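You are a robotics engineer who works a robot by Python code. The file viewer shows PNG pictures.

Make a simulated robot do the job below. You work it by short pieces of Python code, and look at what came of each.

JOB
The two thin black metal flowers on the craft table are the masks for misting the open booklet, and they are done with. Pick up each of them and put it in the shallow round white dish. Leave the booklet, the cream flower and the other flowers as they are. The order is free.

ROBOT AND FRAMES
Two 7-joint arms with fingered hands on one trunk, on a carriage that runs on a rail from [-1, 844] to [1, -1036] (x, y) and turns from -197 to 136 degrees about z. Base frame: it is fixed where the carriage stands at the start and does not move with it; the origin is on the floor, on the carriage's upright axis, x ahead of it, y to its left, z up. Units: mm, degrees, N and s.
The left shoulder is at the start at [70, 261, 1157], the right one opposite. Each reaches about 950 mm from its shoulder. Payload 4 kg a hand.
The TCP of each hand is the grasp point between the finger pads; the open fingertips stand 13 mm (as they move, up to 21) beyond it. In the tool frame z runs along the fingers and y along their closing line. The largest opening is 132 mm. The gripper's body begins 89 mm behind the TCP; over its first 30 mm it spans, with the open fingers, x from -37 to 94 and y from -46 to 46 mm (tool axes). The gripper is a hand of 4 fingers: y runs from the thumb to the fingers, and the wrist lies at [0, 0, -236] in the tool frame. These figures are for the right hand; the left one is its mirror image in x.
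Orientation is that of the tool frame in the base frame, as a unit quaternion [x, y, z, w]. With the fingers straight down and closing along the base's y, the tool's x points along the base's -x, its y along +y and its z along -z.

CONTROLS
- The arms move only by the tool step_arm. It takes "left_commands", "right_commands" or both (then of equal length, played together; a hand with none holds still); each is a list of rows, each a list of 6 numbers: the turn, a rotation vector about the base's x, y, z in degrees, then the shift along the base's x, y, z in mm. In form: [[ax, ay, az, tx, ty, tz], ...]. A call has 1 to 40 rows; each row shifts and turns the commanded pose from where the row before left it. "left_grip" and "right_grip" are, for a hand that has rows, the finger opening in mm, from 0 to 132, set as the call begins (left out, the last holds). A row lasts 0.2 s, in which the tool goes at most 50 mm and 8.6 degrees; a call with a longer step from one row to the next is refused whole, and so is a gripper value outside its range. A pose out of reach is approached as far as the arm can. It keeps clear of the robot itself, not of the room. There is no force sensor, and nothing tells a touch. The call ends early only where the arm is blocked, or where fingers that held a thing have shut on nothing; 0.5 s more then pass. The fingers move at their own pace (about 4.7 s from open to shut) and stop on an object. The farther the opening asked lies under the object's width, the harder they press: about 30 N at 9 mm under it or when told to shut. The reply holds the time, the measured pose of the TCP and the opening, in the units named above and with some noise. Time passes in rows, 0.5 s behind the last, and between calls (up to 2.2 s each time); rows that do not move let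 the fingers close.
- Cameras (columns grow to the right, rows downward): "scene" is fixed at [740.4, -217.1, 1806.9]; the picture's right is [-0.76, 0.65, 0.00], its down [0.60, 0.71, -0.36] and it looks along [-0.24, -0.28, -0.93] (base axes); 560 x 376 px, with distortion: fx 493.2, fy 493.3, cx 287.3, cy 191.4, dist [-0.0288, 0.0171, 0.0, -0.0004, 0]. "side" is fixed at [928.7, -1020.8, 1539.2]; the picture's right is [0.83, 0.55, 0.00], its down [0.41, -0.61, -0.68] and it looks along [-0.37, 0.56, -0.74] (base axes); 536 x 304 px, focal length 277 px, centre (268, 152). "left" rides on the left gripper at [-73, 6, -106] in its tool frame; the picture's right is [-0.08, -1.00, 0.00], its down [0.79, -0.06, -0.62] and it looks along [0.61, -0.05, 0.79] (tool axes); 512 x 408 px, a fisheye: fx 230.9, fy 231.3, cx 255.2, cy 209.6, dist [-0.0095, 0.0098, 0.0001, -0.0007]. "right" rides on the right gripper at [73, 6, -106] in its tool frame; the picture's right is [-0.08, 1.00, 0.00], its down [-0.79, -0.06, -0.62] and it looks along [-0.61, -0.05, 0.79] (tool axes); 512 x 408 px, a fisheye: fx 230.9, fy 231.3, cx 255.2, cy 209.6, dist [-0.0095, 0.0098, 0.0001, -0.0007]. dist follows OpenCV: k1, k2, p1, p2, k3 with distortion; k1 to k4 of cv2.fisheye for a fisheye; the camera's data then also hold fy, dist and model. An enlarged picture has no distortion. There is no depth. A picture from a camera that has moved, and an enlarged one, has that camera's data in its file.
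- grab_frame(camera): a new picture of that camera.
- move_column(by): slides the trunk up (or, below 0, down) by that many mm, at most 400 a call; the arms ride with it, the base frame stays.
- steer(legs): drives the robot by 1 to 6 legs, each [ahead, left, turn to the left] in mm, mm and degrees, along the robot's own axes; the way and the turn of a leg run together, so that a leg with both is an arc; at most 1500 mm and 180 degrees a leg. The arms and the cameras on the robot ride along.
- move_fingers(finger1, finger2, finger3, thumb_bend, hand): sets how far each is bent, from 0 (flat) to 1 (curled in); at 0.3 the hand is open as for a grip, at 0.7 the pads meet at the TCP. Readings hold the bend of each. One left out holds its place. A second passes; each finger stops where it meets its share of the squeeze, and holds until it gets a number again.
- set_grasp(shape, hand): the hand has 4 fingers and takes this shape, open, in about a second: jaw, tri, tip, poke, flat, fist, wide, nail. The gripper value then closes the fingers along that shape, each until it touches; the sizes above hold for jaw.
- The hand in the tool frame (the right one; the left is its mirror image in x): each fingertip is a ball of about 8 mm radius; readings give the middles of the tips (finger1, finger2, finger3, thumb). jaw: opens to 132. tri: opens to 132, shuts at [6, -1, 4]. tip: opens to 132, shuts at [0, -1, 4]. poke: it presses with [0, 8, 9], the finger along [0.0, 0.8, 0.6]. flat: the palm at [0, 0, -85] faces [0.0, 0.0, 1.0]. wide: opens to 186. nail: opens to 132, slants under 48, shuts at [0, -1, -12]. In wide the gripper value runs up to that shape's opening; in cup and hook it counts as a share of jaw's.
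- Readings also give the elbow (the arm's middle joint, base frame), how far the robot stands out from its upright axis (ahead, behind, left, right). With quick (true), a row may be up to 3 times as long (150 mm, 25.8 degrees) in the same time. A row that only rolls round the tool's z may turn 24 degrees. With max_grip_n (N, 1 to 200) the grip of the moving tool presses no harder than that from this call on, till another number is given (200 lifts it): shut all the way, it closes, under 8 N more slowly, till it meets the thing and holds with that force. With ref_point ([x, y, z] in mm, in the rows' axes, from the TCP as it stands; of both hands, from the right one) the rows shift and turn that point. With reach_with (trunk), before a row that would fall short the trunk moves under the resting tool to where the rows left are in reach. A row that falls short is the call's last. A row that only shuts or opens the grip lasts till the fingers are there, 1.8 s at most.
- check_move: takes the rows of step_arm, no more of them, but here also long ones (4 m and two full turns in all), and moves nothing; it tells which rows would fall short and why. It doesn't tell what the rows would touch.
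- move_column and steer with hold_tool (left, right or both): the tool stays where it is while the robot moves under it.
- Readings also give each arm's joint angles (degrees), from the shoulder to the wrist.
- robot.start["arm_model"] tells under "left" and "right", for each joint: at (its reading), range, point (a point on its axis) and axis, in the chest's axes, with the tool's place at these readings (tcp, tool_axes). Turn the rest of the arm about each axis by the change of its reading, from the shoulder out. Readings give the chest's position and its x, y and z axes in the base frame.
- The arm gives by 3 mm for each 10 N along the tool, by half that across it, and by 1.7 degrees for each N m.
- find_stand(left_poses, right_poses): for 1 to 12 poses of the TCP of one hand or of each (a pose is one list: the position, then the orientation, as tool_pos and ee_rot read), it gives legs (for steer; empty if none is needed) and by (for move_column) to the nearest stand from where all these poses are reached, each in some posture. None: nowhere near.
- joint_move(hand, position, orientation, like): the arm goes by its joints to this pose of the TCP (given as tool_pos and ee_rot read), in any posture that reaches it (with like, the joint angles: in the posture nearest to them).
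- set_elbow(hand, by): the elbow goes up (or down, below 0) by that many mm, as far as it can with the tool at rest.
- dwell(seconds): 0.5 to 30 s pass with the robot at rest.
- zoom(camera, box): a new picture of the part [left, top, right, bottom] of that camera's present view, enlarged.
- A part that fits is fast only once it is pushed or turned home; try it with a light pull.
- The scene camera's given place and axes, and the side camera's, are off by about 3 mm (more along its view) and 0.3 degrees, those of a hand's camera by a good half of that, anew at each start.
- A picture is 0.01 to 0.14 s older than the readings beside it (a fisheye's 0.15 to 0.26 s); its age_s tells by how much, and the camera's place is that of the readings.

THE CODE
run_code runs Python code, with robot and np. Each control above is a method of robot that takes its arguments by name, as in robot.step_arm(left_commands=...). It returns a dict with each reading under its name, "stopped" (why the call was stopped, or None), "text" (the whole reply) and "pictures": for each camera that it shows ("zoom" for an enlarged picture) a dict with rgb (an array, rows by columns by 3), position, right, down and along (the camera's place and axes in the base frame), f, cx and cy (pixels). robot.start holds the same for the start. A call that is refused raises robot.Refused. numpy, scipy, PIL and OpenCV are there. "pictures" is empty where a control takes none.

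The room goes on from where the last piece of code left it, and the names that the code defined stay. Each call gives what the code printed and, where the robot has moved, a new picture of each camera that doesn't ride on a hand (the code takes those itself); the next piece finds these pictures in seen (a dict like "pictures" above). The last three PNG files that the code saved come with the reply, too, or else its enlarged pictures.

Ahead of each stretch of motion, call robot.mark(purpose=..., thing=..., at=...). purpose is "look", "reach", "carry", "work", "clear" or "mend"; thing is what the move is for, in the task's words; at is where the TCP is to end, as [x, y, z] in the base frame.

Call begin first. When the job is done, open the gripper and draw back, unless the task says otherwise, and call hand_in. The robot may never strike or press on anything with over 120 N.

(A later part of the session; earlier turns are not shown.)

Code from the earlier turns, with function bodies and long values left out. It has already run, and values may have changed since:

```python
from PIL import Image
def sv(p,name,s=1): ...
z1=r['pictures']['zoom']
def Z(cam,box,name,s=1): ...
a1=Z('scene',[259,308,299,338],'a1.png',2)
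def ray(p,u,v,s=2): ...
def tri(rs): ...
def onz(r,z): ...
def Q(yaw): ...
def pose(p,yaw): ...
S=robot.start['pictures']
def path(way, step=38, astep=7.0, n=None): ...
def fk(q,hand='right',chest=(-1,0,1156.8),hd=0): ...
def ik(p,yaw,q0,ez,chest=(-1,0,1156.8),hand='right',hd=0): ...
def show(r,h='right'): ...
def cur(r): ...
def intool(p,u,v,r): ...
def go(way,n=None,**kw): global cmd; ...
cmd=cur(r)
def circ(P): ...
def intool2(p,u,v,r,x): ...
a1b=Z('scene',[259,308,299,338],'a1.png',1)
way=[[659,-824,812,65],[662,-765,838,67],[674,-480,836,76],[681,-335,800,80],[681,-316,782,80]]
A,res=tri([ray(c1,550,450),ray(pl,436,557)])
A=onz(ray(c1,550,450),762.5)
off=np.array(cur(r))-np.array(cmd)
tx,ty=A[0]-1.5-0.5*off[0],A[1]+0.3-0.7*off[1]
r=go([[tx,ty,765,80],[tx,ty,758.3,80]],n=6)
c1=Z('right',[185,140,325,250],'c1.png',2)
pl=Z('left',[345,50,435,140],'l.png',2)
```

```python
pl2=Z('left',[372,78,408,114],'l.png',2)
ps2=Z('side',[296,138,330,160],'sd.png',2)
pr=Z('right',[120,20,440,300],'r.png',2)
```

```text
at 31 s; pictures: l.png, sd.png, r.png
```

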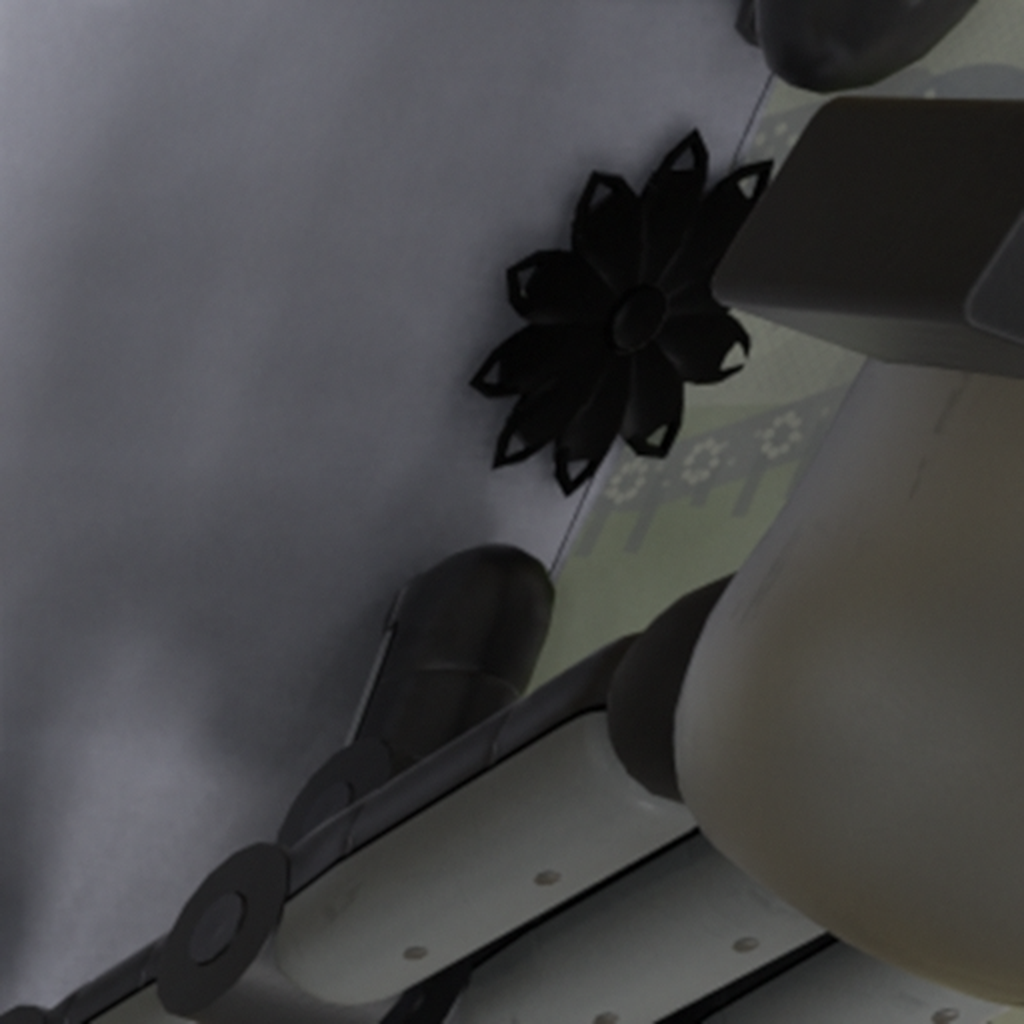

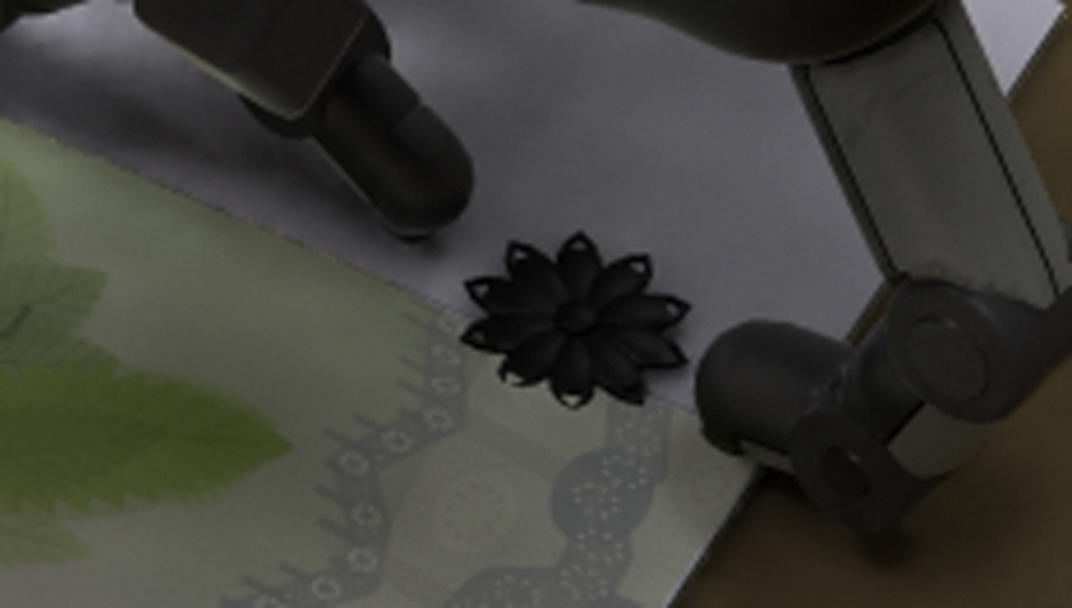

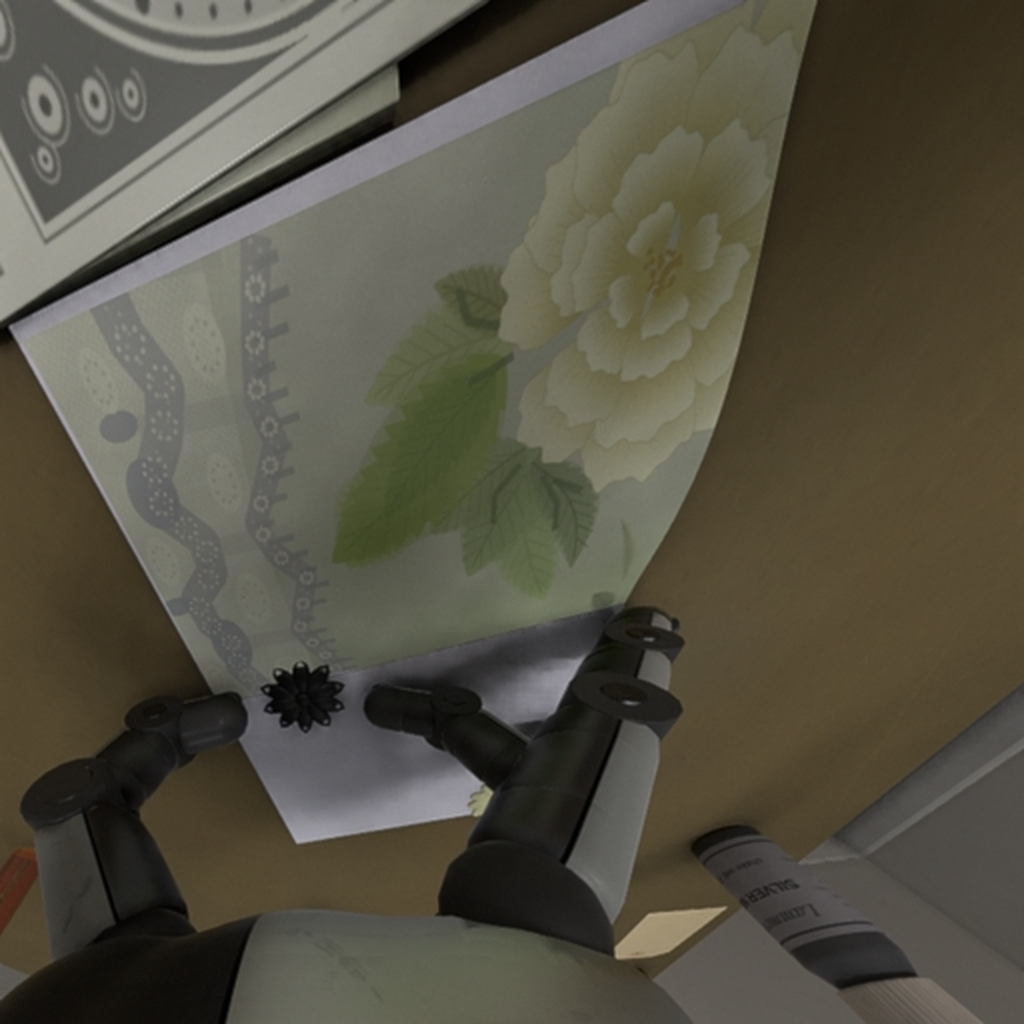

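```python
r=robot.step_arm(right_commands=[[0]*6],right_grip=0,max_grip_n=5);show(r)
c1=Z('right',[185,140,325,250],'c1.png',2)
pl=Z('left',[345,50,435,140],'l.png',2)
ps=Z('side',[280,120,345,165],'sd.png',2)
```

```text
stopped None t 33.0
  tool_pos [676.7, -314.1, 761.0]
  ee_rot [-0.643, 0.766, 0.004, -0.003]
  width 20.5
  fingertips [[23.4, 97.7, -8.5], [-0.6, 16.8, -9.1], [-22.9, 97.2, -7.1], [0.4, -24.3, -12.0]]
  joint angles [70.2, 1.4, -70.8, 36.2, -116.1, 85.0, 42.6]
  bend [0.06, 0.7, 0.06, 0.5]
  tips base [ 660.3 -310.6  770.3] [ 700.7 -318.7  772.8] mid [ 680.5 -314.7  771.5] rot [ 0.6 -0.  80. ]
at 33 s; pictures: scene, side, c1.png, l.png, sd.png
```

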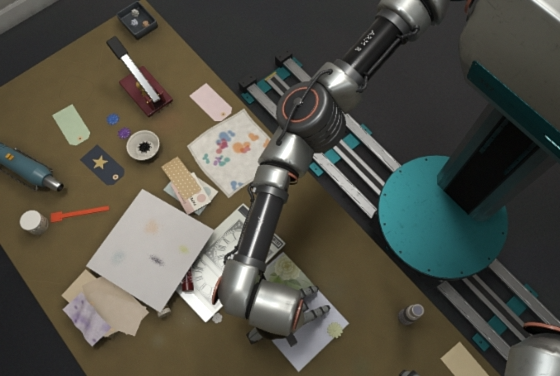

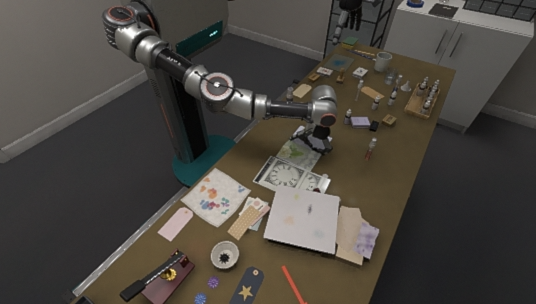

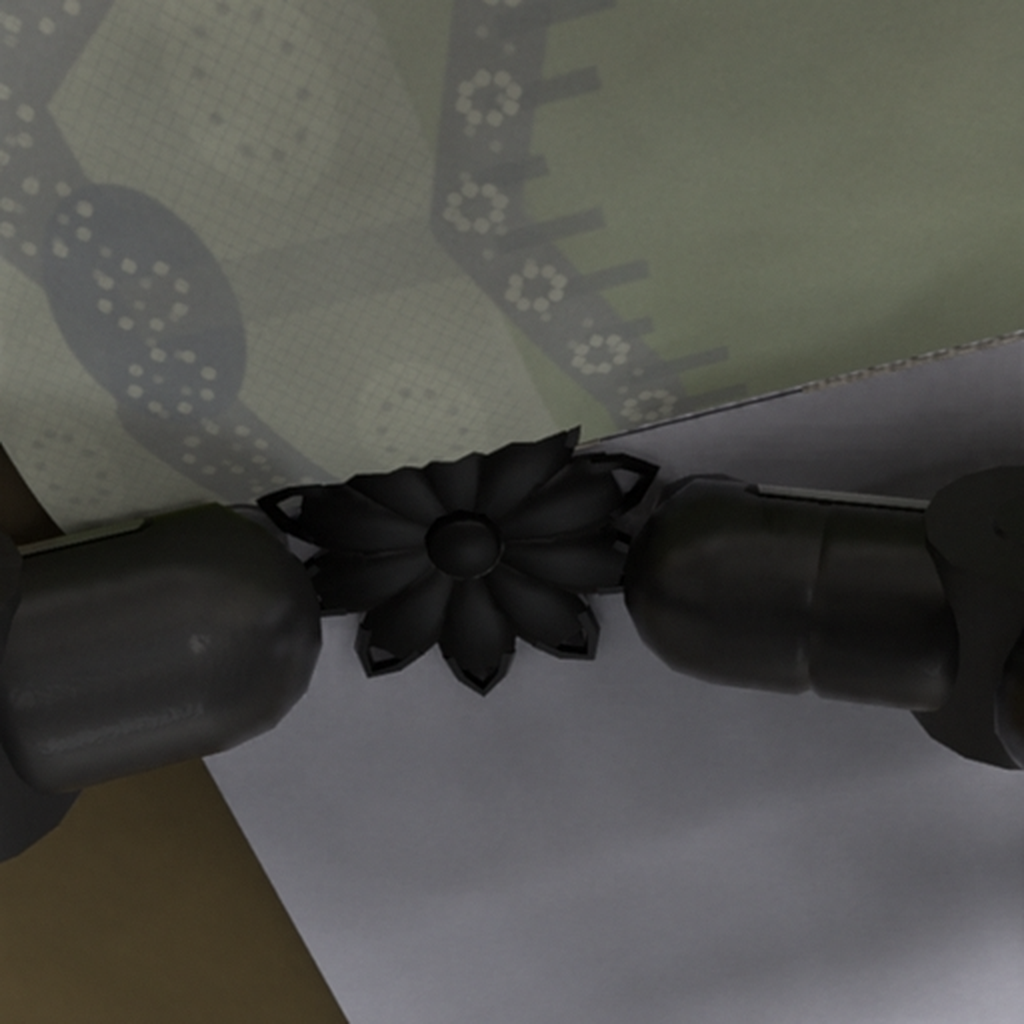

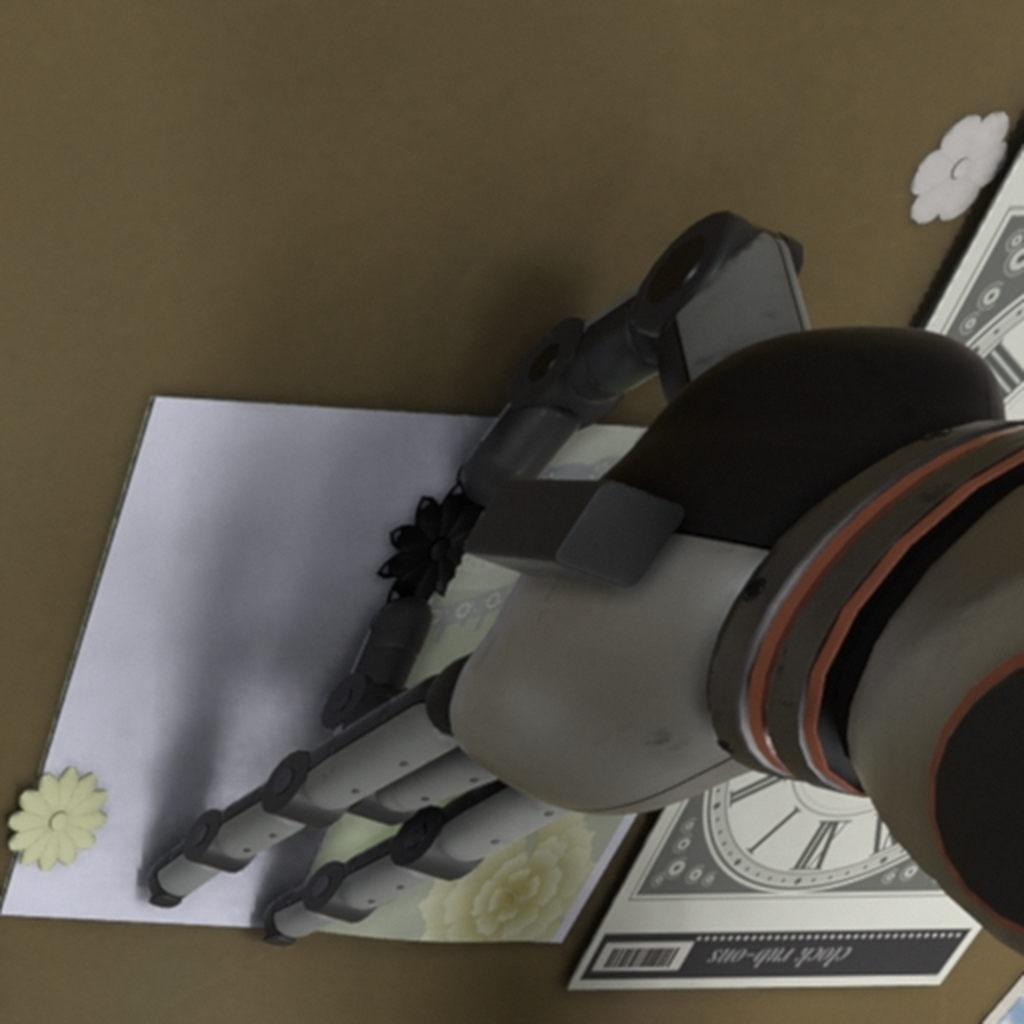

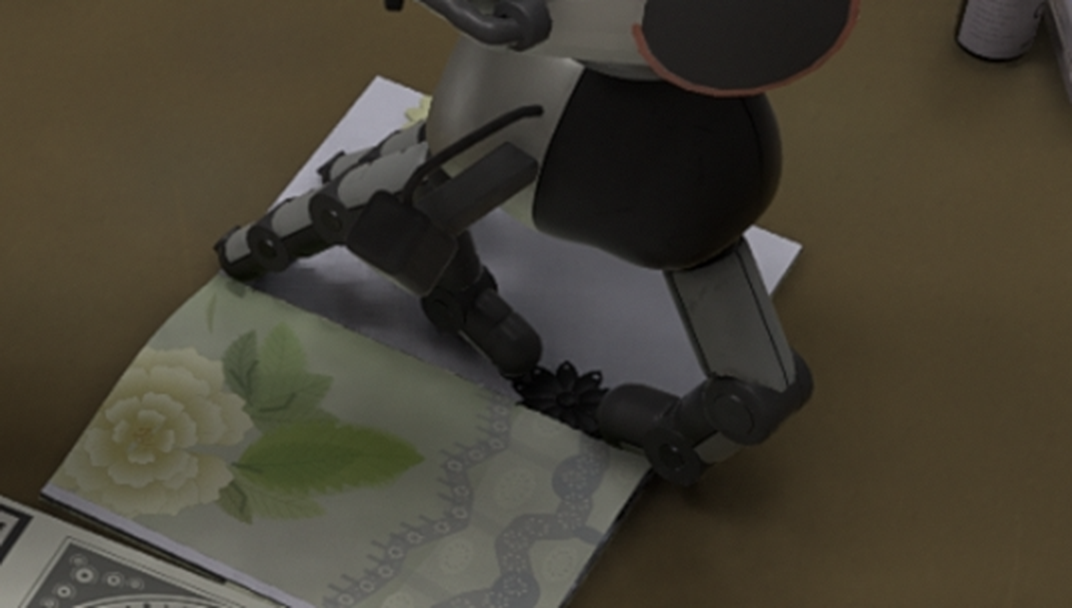

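```python
robot.mark(purpose='carry',thing='second black metal flower to the white dish',at=[658,-827,780])
rows=[[0,2,0,0,0,3],[0,2,0,0,2,2],[0,0,0,0,6,0.5],[0,0,0,0,6,1.5],[0,0,0,0,4,5],[0,0,0,0,0,8],[0,-2,0,0,0,8],[0,-2,0,0,0,8]]
r=robot.step_arm(right_commands=rows);cmd[1]+=18;cmd[2]+=36;show(r)
c1=Z('right',[185,140,325,250],'c1.png',2)
pl=Z('left',[345,50,435,140],'l.png',2)
ps=Z('side',[280,120,345,165],'sd.png',2)
```

```text
stopped None t 35.1
  tool_pos [679.5, -297.8, 795.5]
  ee_rot [-0.643, 0.766, -0.001, -0.001]
  width 20.2
  fingertips [[23.1, 91.1, -3.1], [-0.6, 16.8, -9.1], [-23.1, 85.7, -0.3], [0.6, -23.2, -12.3]]
  joint angles [73.0, 0.1, -70.8, 36.9, -115.4, 87.5, 44.5]
  bend [0.12, 0.7, 0.16, 0.5]
  tips base [ 663.1 -294.3  804.6] [ 702.2 -302.4  807.8] mid [ 682.7 -298.3  806.2] rot [-0.   0.2 80. ]
at 35 s; pictures: scene, side, c1.png, l.png, sd.png
```

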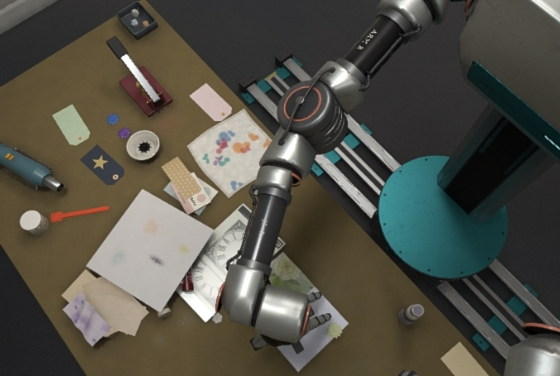

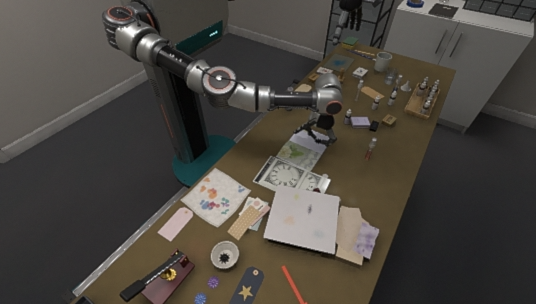

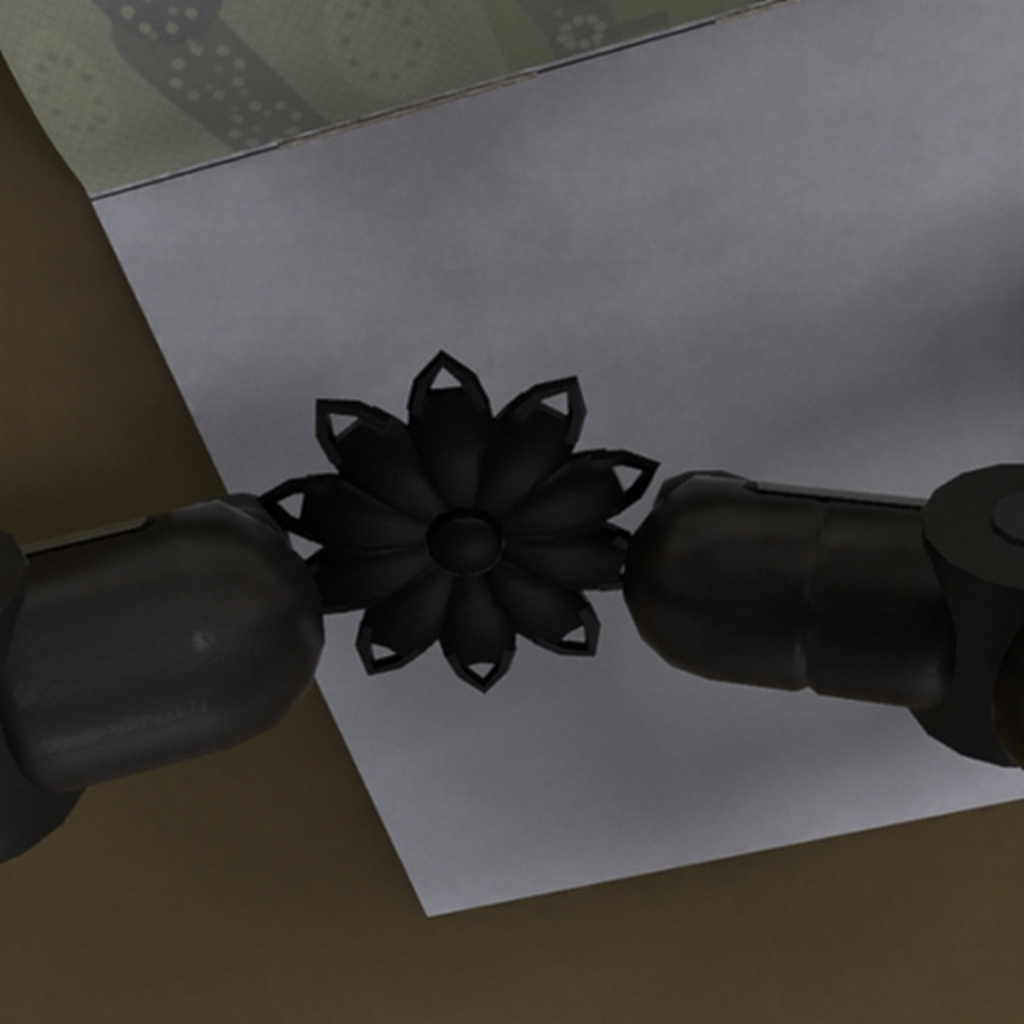

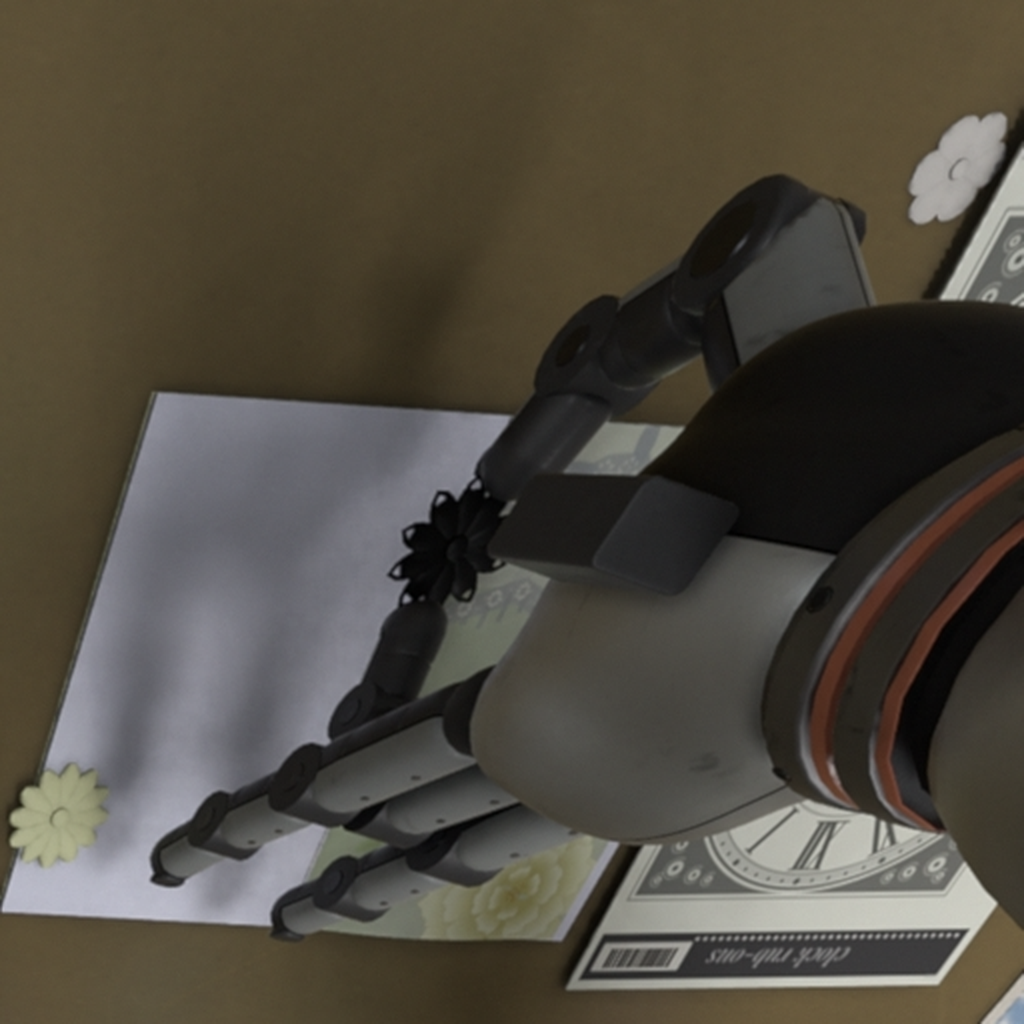

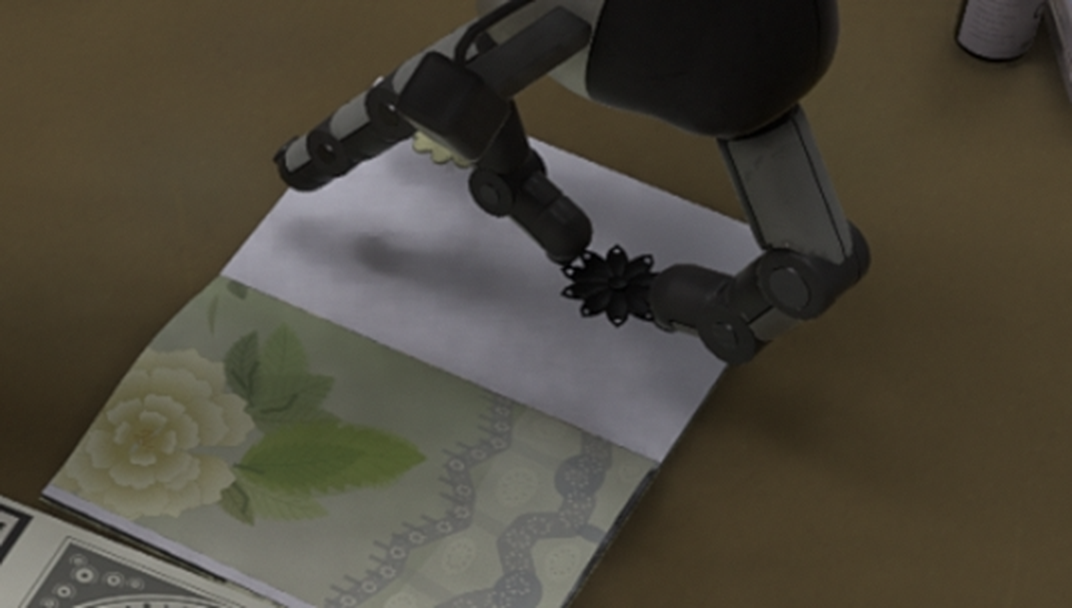

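```python
way=[[678,-335,828,79],[672,-480,840,75],[662,-765,838,67],[659.7,-824,810,65],[659.5,-827.5,780.5,65]]
print(robot.check_move(right_commands=path([cmd]+way,n=21))['text'])
r=go(way,n=21)
g1=Z('right',[150,110,360,290],'g1.png',2)
g3=Z('scene',[100,105,190,175],'g3.png',2)
```

```text
every row is in reach
right fingertips at the last pose, as now bent (base frame): [[567.0, -809.0, 784.0], [644.0, -820.0, 791.0], [591.0, -770.0, 781.0], [680.0, -836.0, 793.0]]
cmd [659.5, -827.5, 780.5, 65] rows 21
stopped None t 39.7
  tool_pos [659.4, -826.4, 779.5]
  ee_rot [-0.538, 0.843, -0.001, -0.003]
  width 20.2
  fingertips [[23.1, 91.1, -3.1], [-0.6, 16.8, -9.1], [-23.1, 85.7, -0.3], [0.6, -23.2, -12.3]]
  joint angles [67.1, 45.8, -62.6, 36.3, -108.0, 83.6, 12.7]
  bend [0.12, 0.7, 0.16, 0.5]
  tips base [ 644.5 -818.7  788.6] [ 680.2 -836.7  791.8] mid [ 662.3 -827.7  790.2] rot [ 0.1  0.4 65.1]
at 40 s; pictures: scene, side, g1.png, g3.png
```

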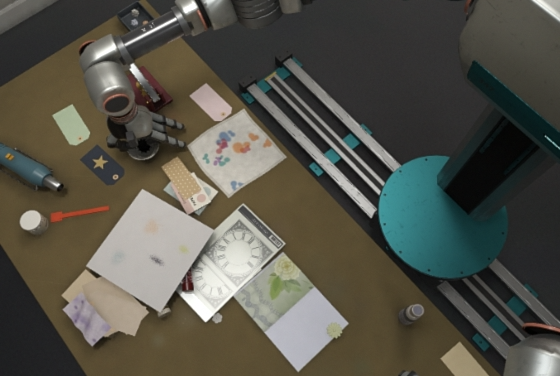

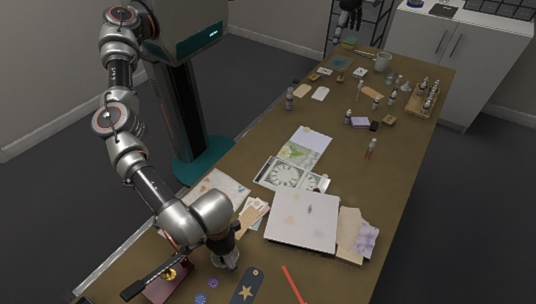

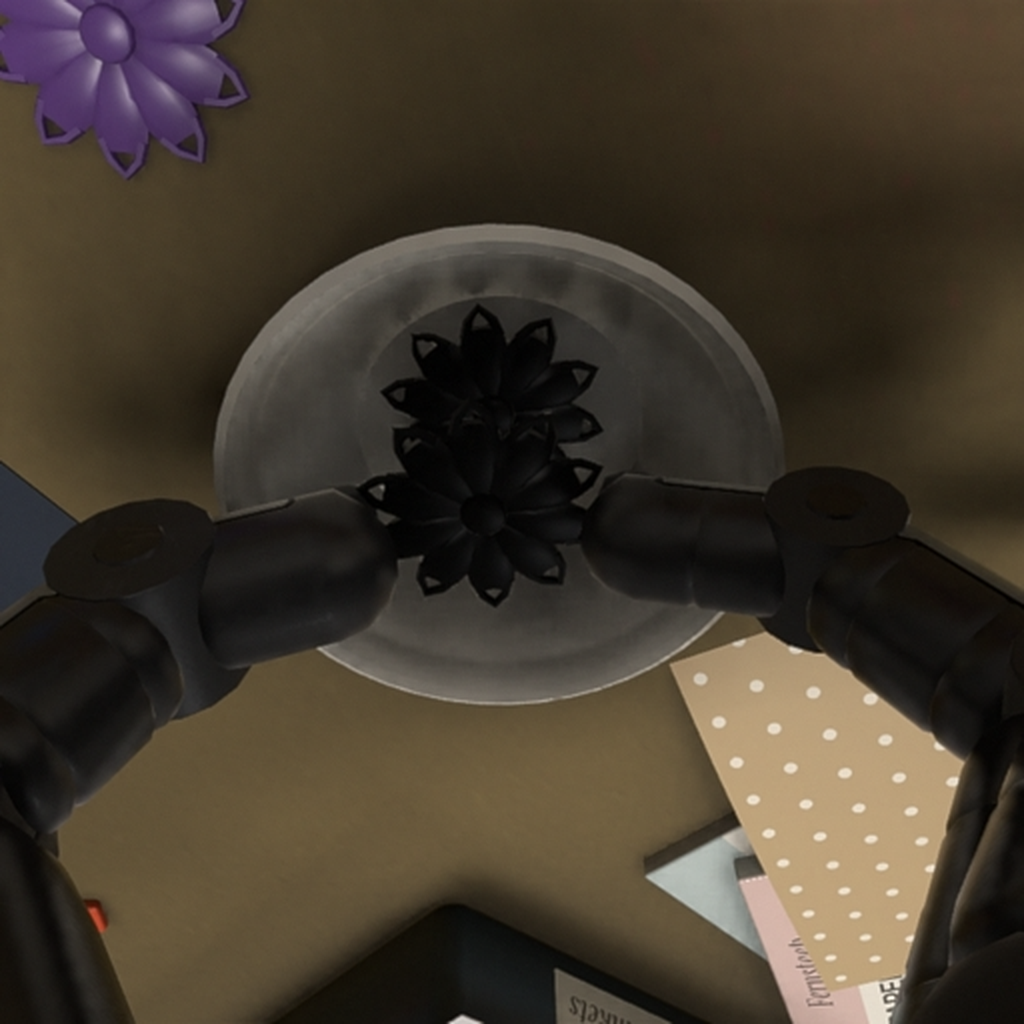

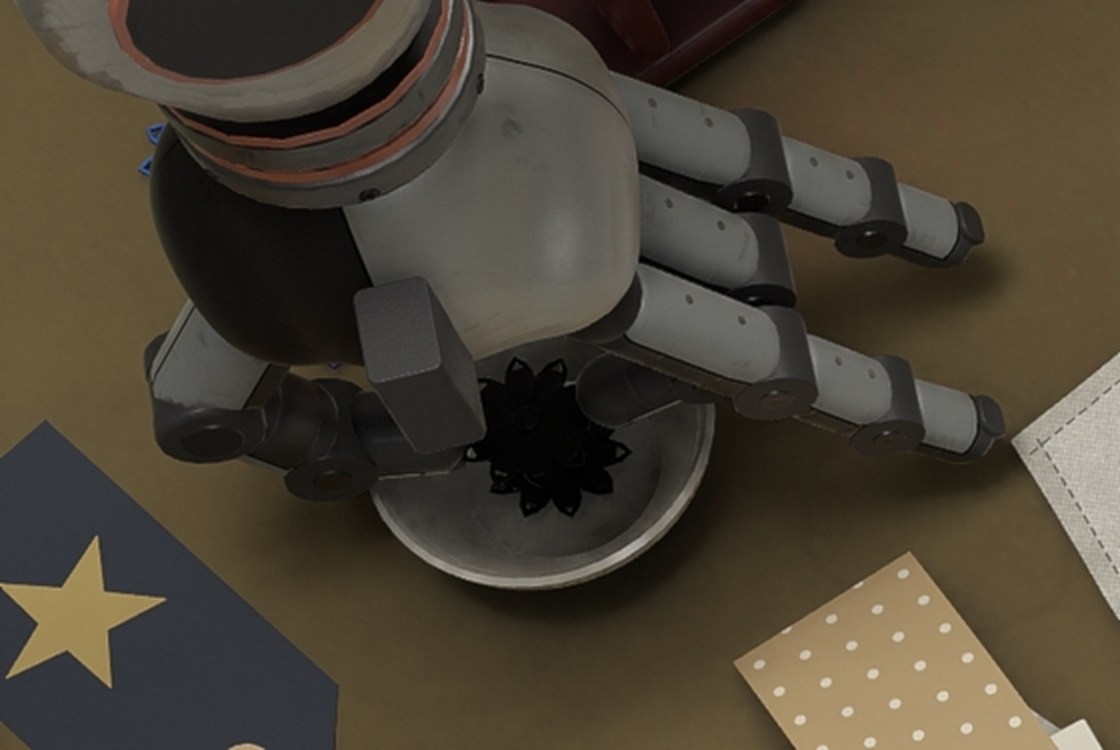

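```python
robot.mark(purpose='clear',thing='second black metal flower in the white dish',at=[590,-760,900])
r=robot.step_arm(right_commands=[[0]*6],right_grip=29);show(r)
g1=Z('right',[150,110,360,290],'g1.png',2)
```

```text
stopped None t 41.2
  tool_pos [659.3, -826.4, 779.8]
  ee_rot [-0.538, 0.843, -0.002, -0.002]
  width 29.6
  fingertips [[23.8, 100.3, -10.1], [-0.2, 22.1, -11.5], [-23.8, 101.4, -10.9], [0.1, -24.4, -12.0]]
  joint angles [67.1, 45.8, -62.7, 36.4, -108.1, 83.6, 12.8]
  bend [0.03, 0.66, 0.02, 0.5]
  tips base [ 639.4 -816.8  791.3] [ 681.4 -836.7  791.8] mid [ 660.4 -826.8  791.6] rot [-0.1  0.3 65.1]
at 41 s; pictures: scene, side, g1.png
```

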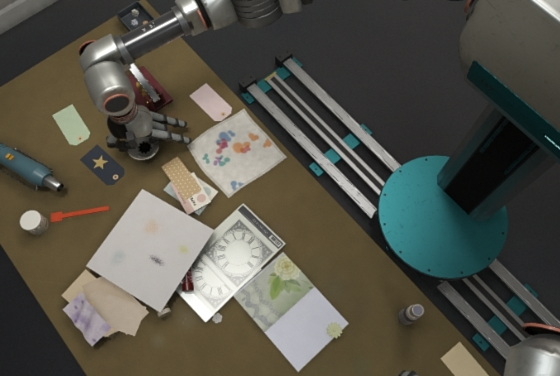

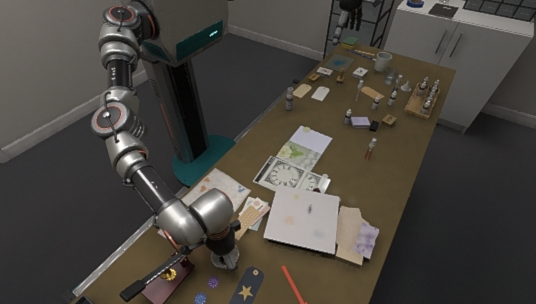

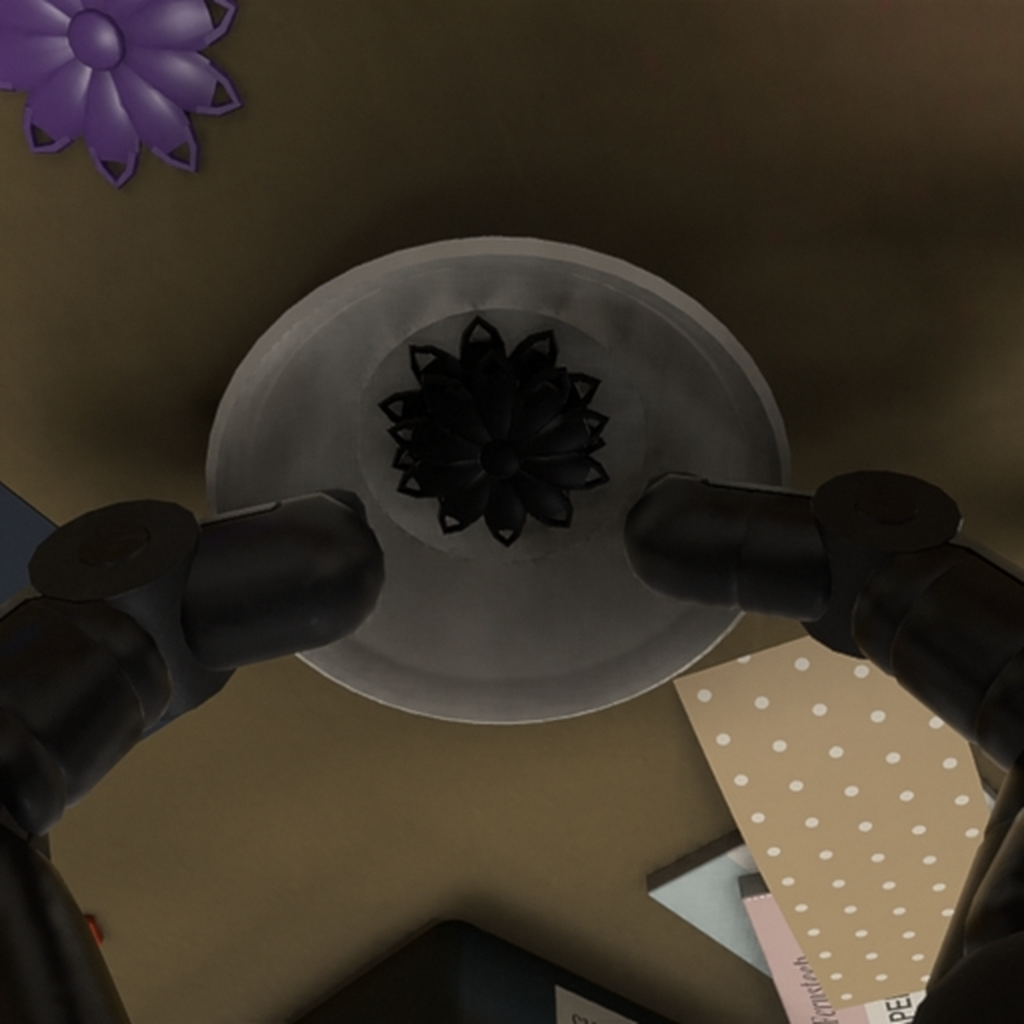

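```python
r=go([[659.5,-827.5,812,65]],n=3)
r=go([[645,-815,860,65],[560,-750,915,65]],n=9,right_grip=132)
f1=Z('scene',[100,115,180,175],'f1.png',2)
f2=robot.zoom(camera='scene',box=[255,275,375,355])['pictures']['zoom']
Image.fromarray(np.hstack([z1['rgb'],f2['rgb']])).save('f2.png')
f3=robot.grab_frame(camera='scene')['pictures']['scene']
df=np.abs(f3['rgb'].astype(int)-S['scene']['rgb']).max(2)
Image.fromarray(np.clip(df*3,0,255).astype('uint8')).resize((1120,752)).save('f3.png')
```

```text
cmd [659.5, -827.5, 812, 65] rows 3
stopped None t 42.2
  tool_pos [658.5, -826.8, 812.4]
  ee_rot [-0.538, 0.843, -0.002, -0.002]
  width 29.6
  fingertips [[22.9, 102.7, -12.5], [-0.2, 22.1, -11.5], [-23.6, 102.0, -12.1], [0.1, -24.4, -12.0]]
  joint angles [69.5, 47.5, -62.8, 39.6, -108.1, 86.9, 14.2]
  bend [0.01, 0.66, 0.01, 0.5]
  tips base [ 638.6 -817.2  823.9] [ 680.6 -837.1  824.4] mid [ 659.6 -827.2  824.2] rot [-0.1  0.3 65.1]
cmd [560, -750, 915, 65] rows 9
stopped None t 44.5
  tool_pos [559.5, -749.5, 914.5]
  ee_rot [-0.537, 0.843, -0.001, 0.001]
  width 132.0
  fingertips [[22.9, 102.7, -12.5], [-0.3, 73.9, 4.8], [-23.6, 102.0, -12.1], [0.3, -74.4, 3.4]]
  joint angles [68.9, 63.9, -60.5, 81.8, -100.7, 98.7, 39.7]
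  bend [0.01, 0.3, 0.01, 0.29]
  tips base [ 492.7 -718.   909.5] [ 626.8 -781.2  911.3] mid [ 559.7 -749.6  910.4] rot [-0.2 -0.  65. ]
at 44 s; pictures: scene, side, f1.png, f2.png, f3.png
```

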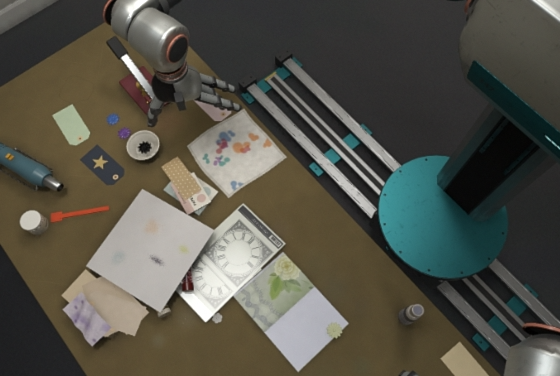

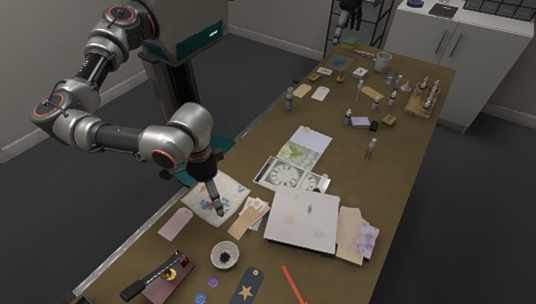

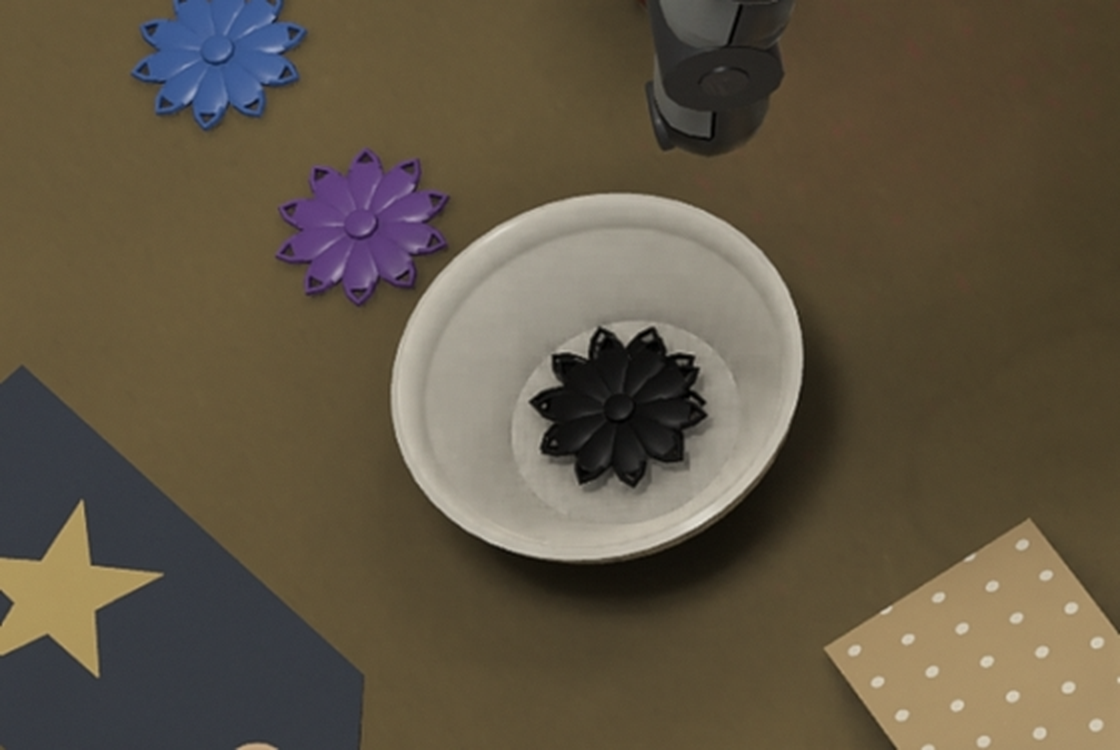

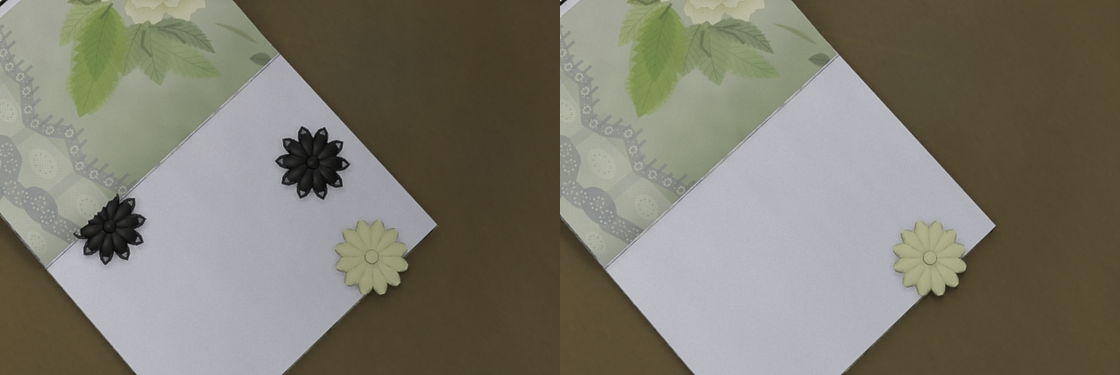

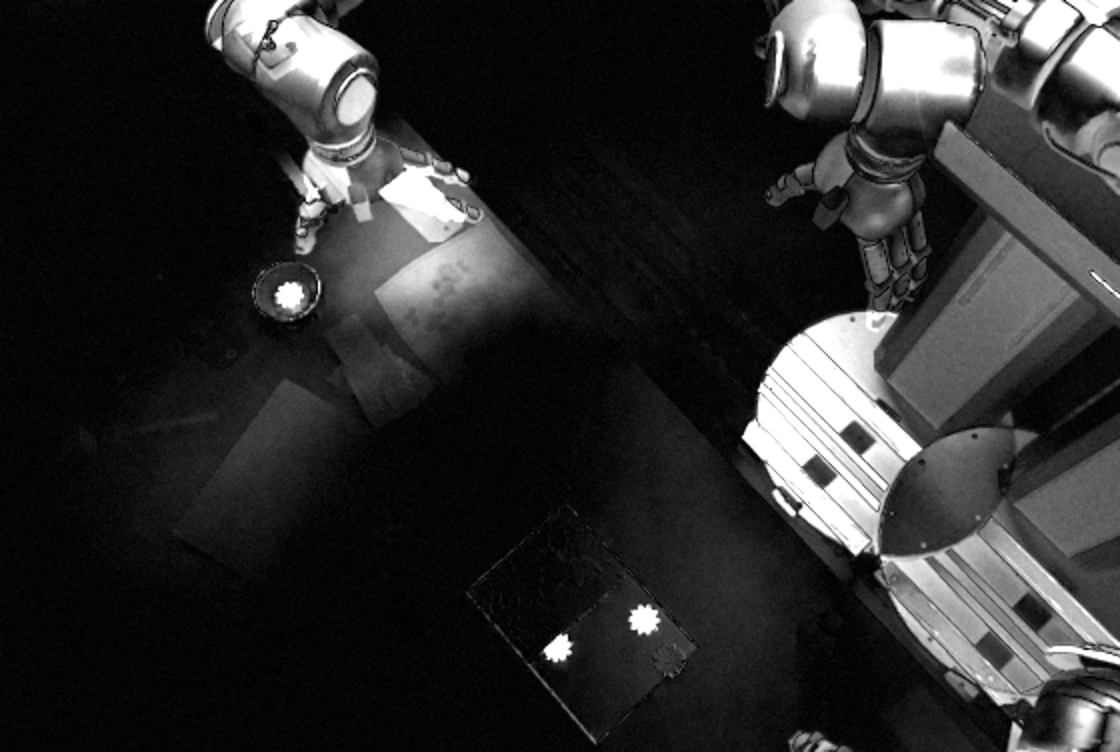

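Request:
hand_in()

```text
Handed in.
```

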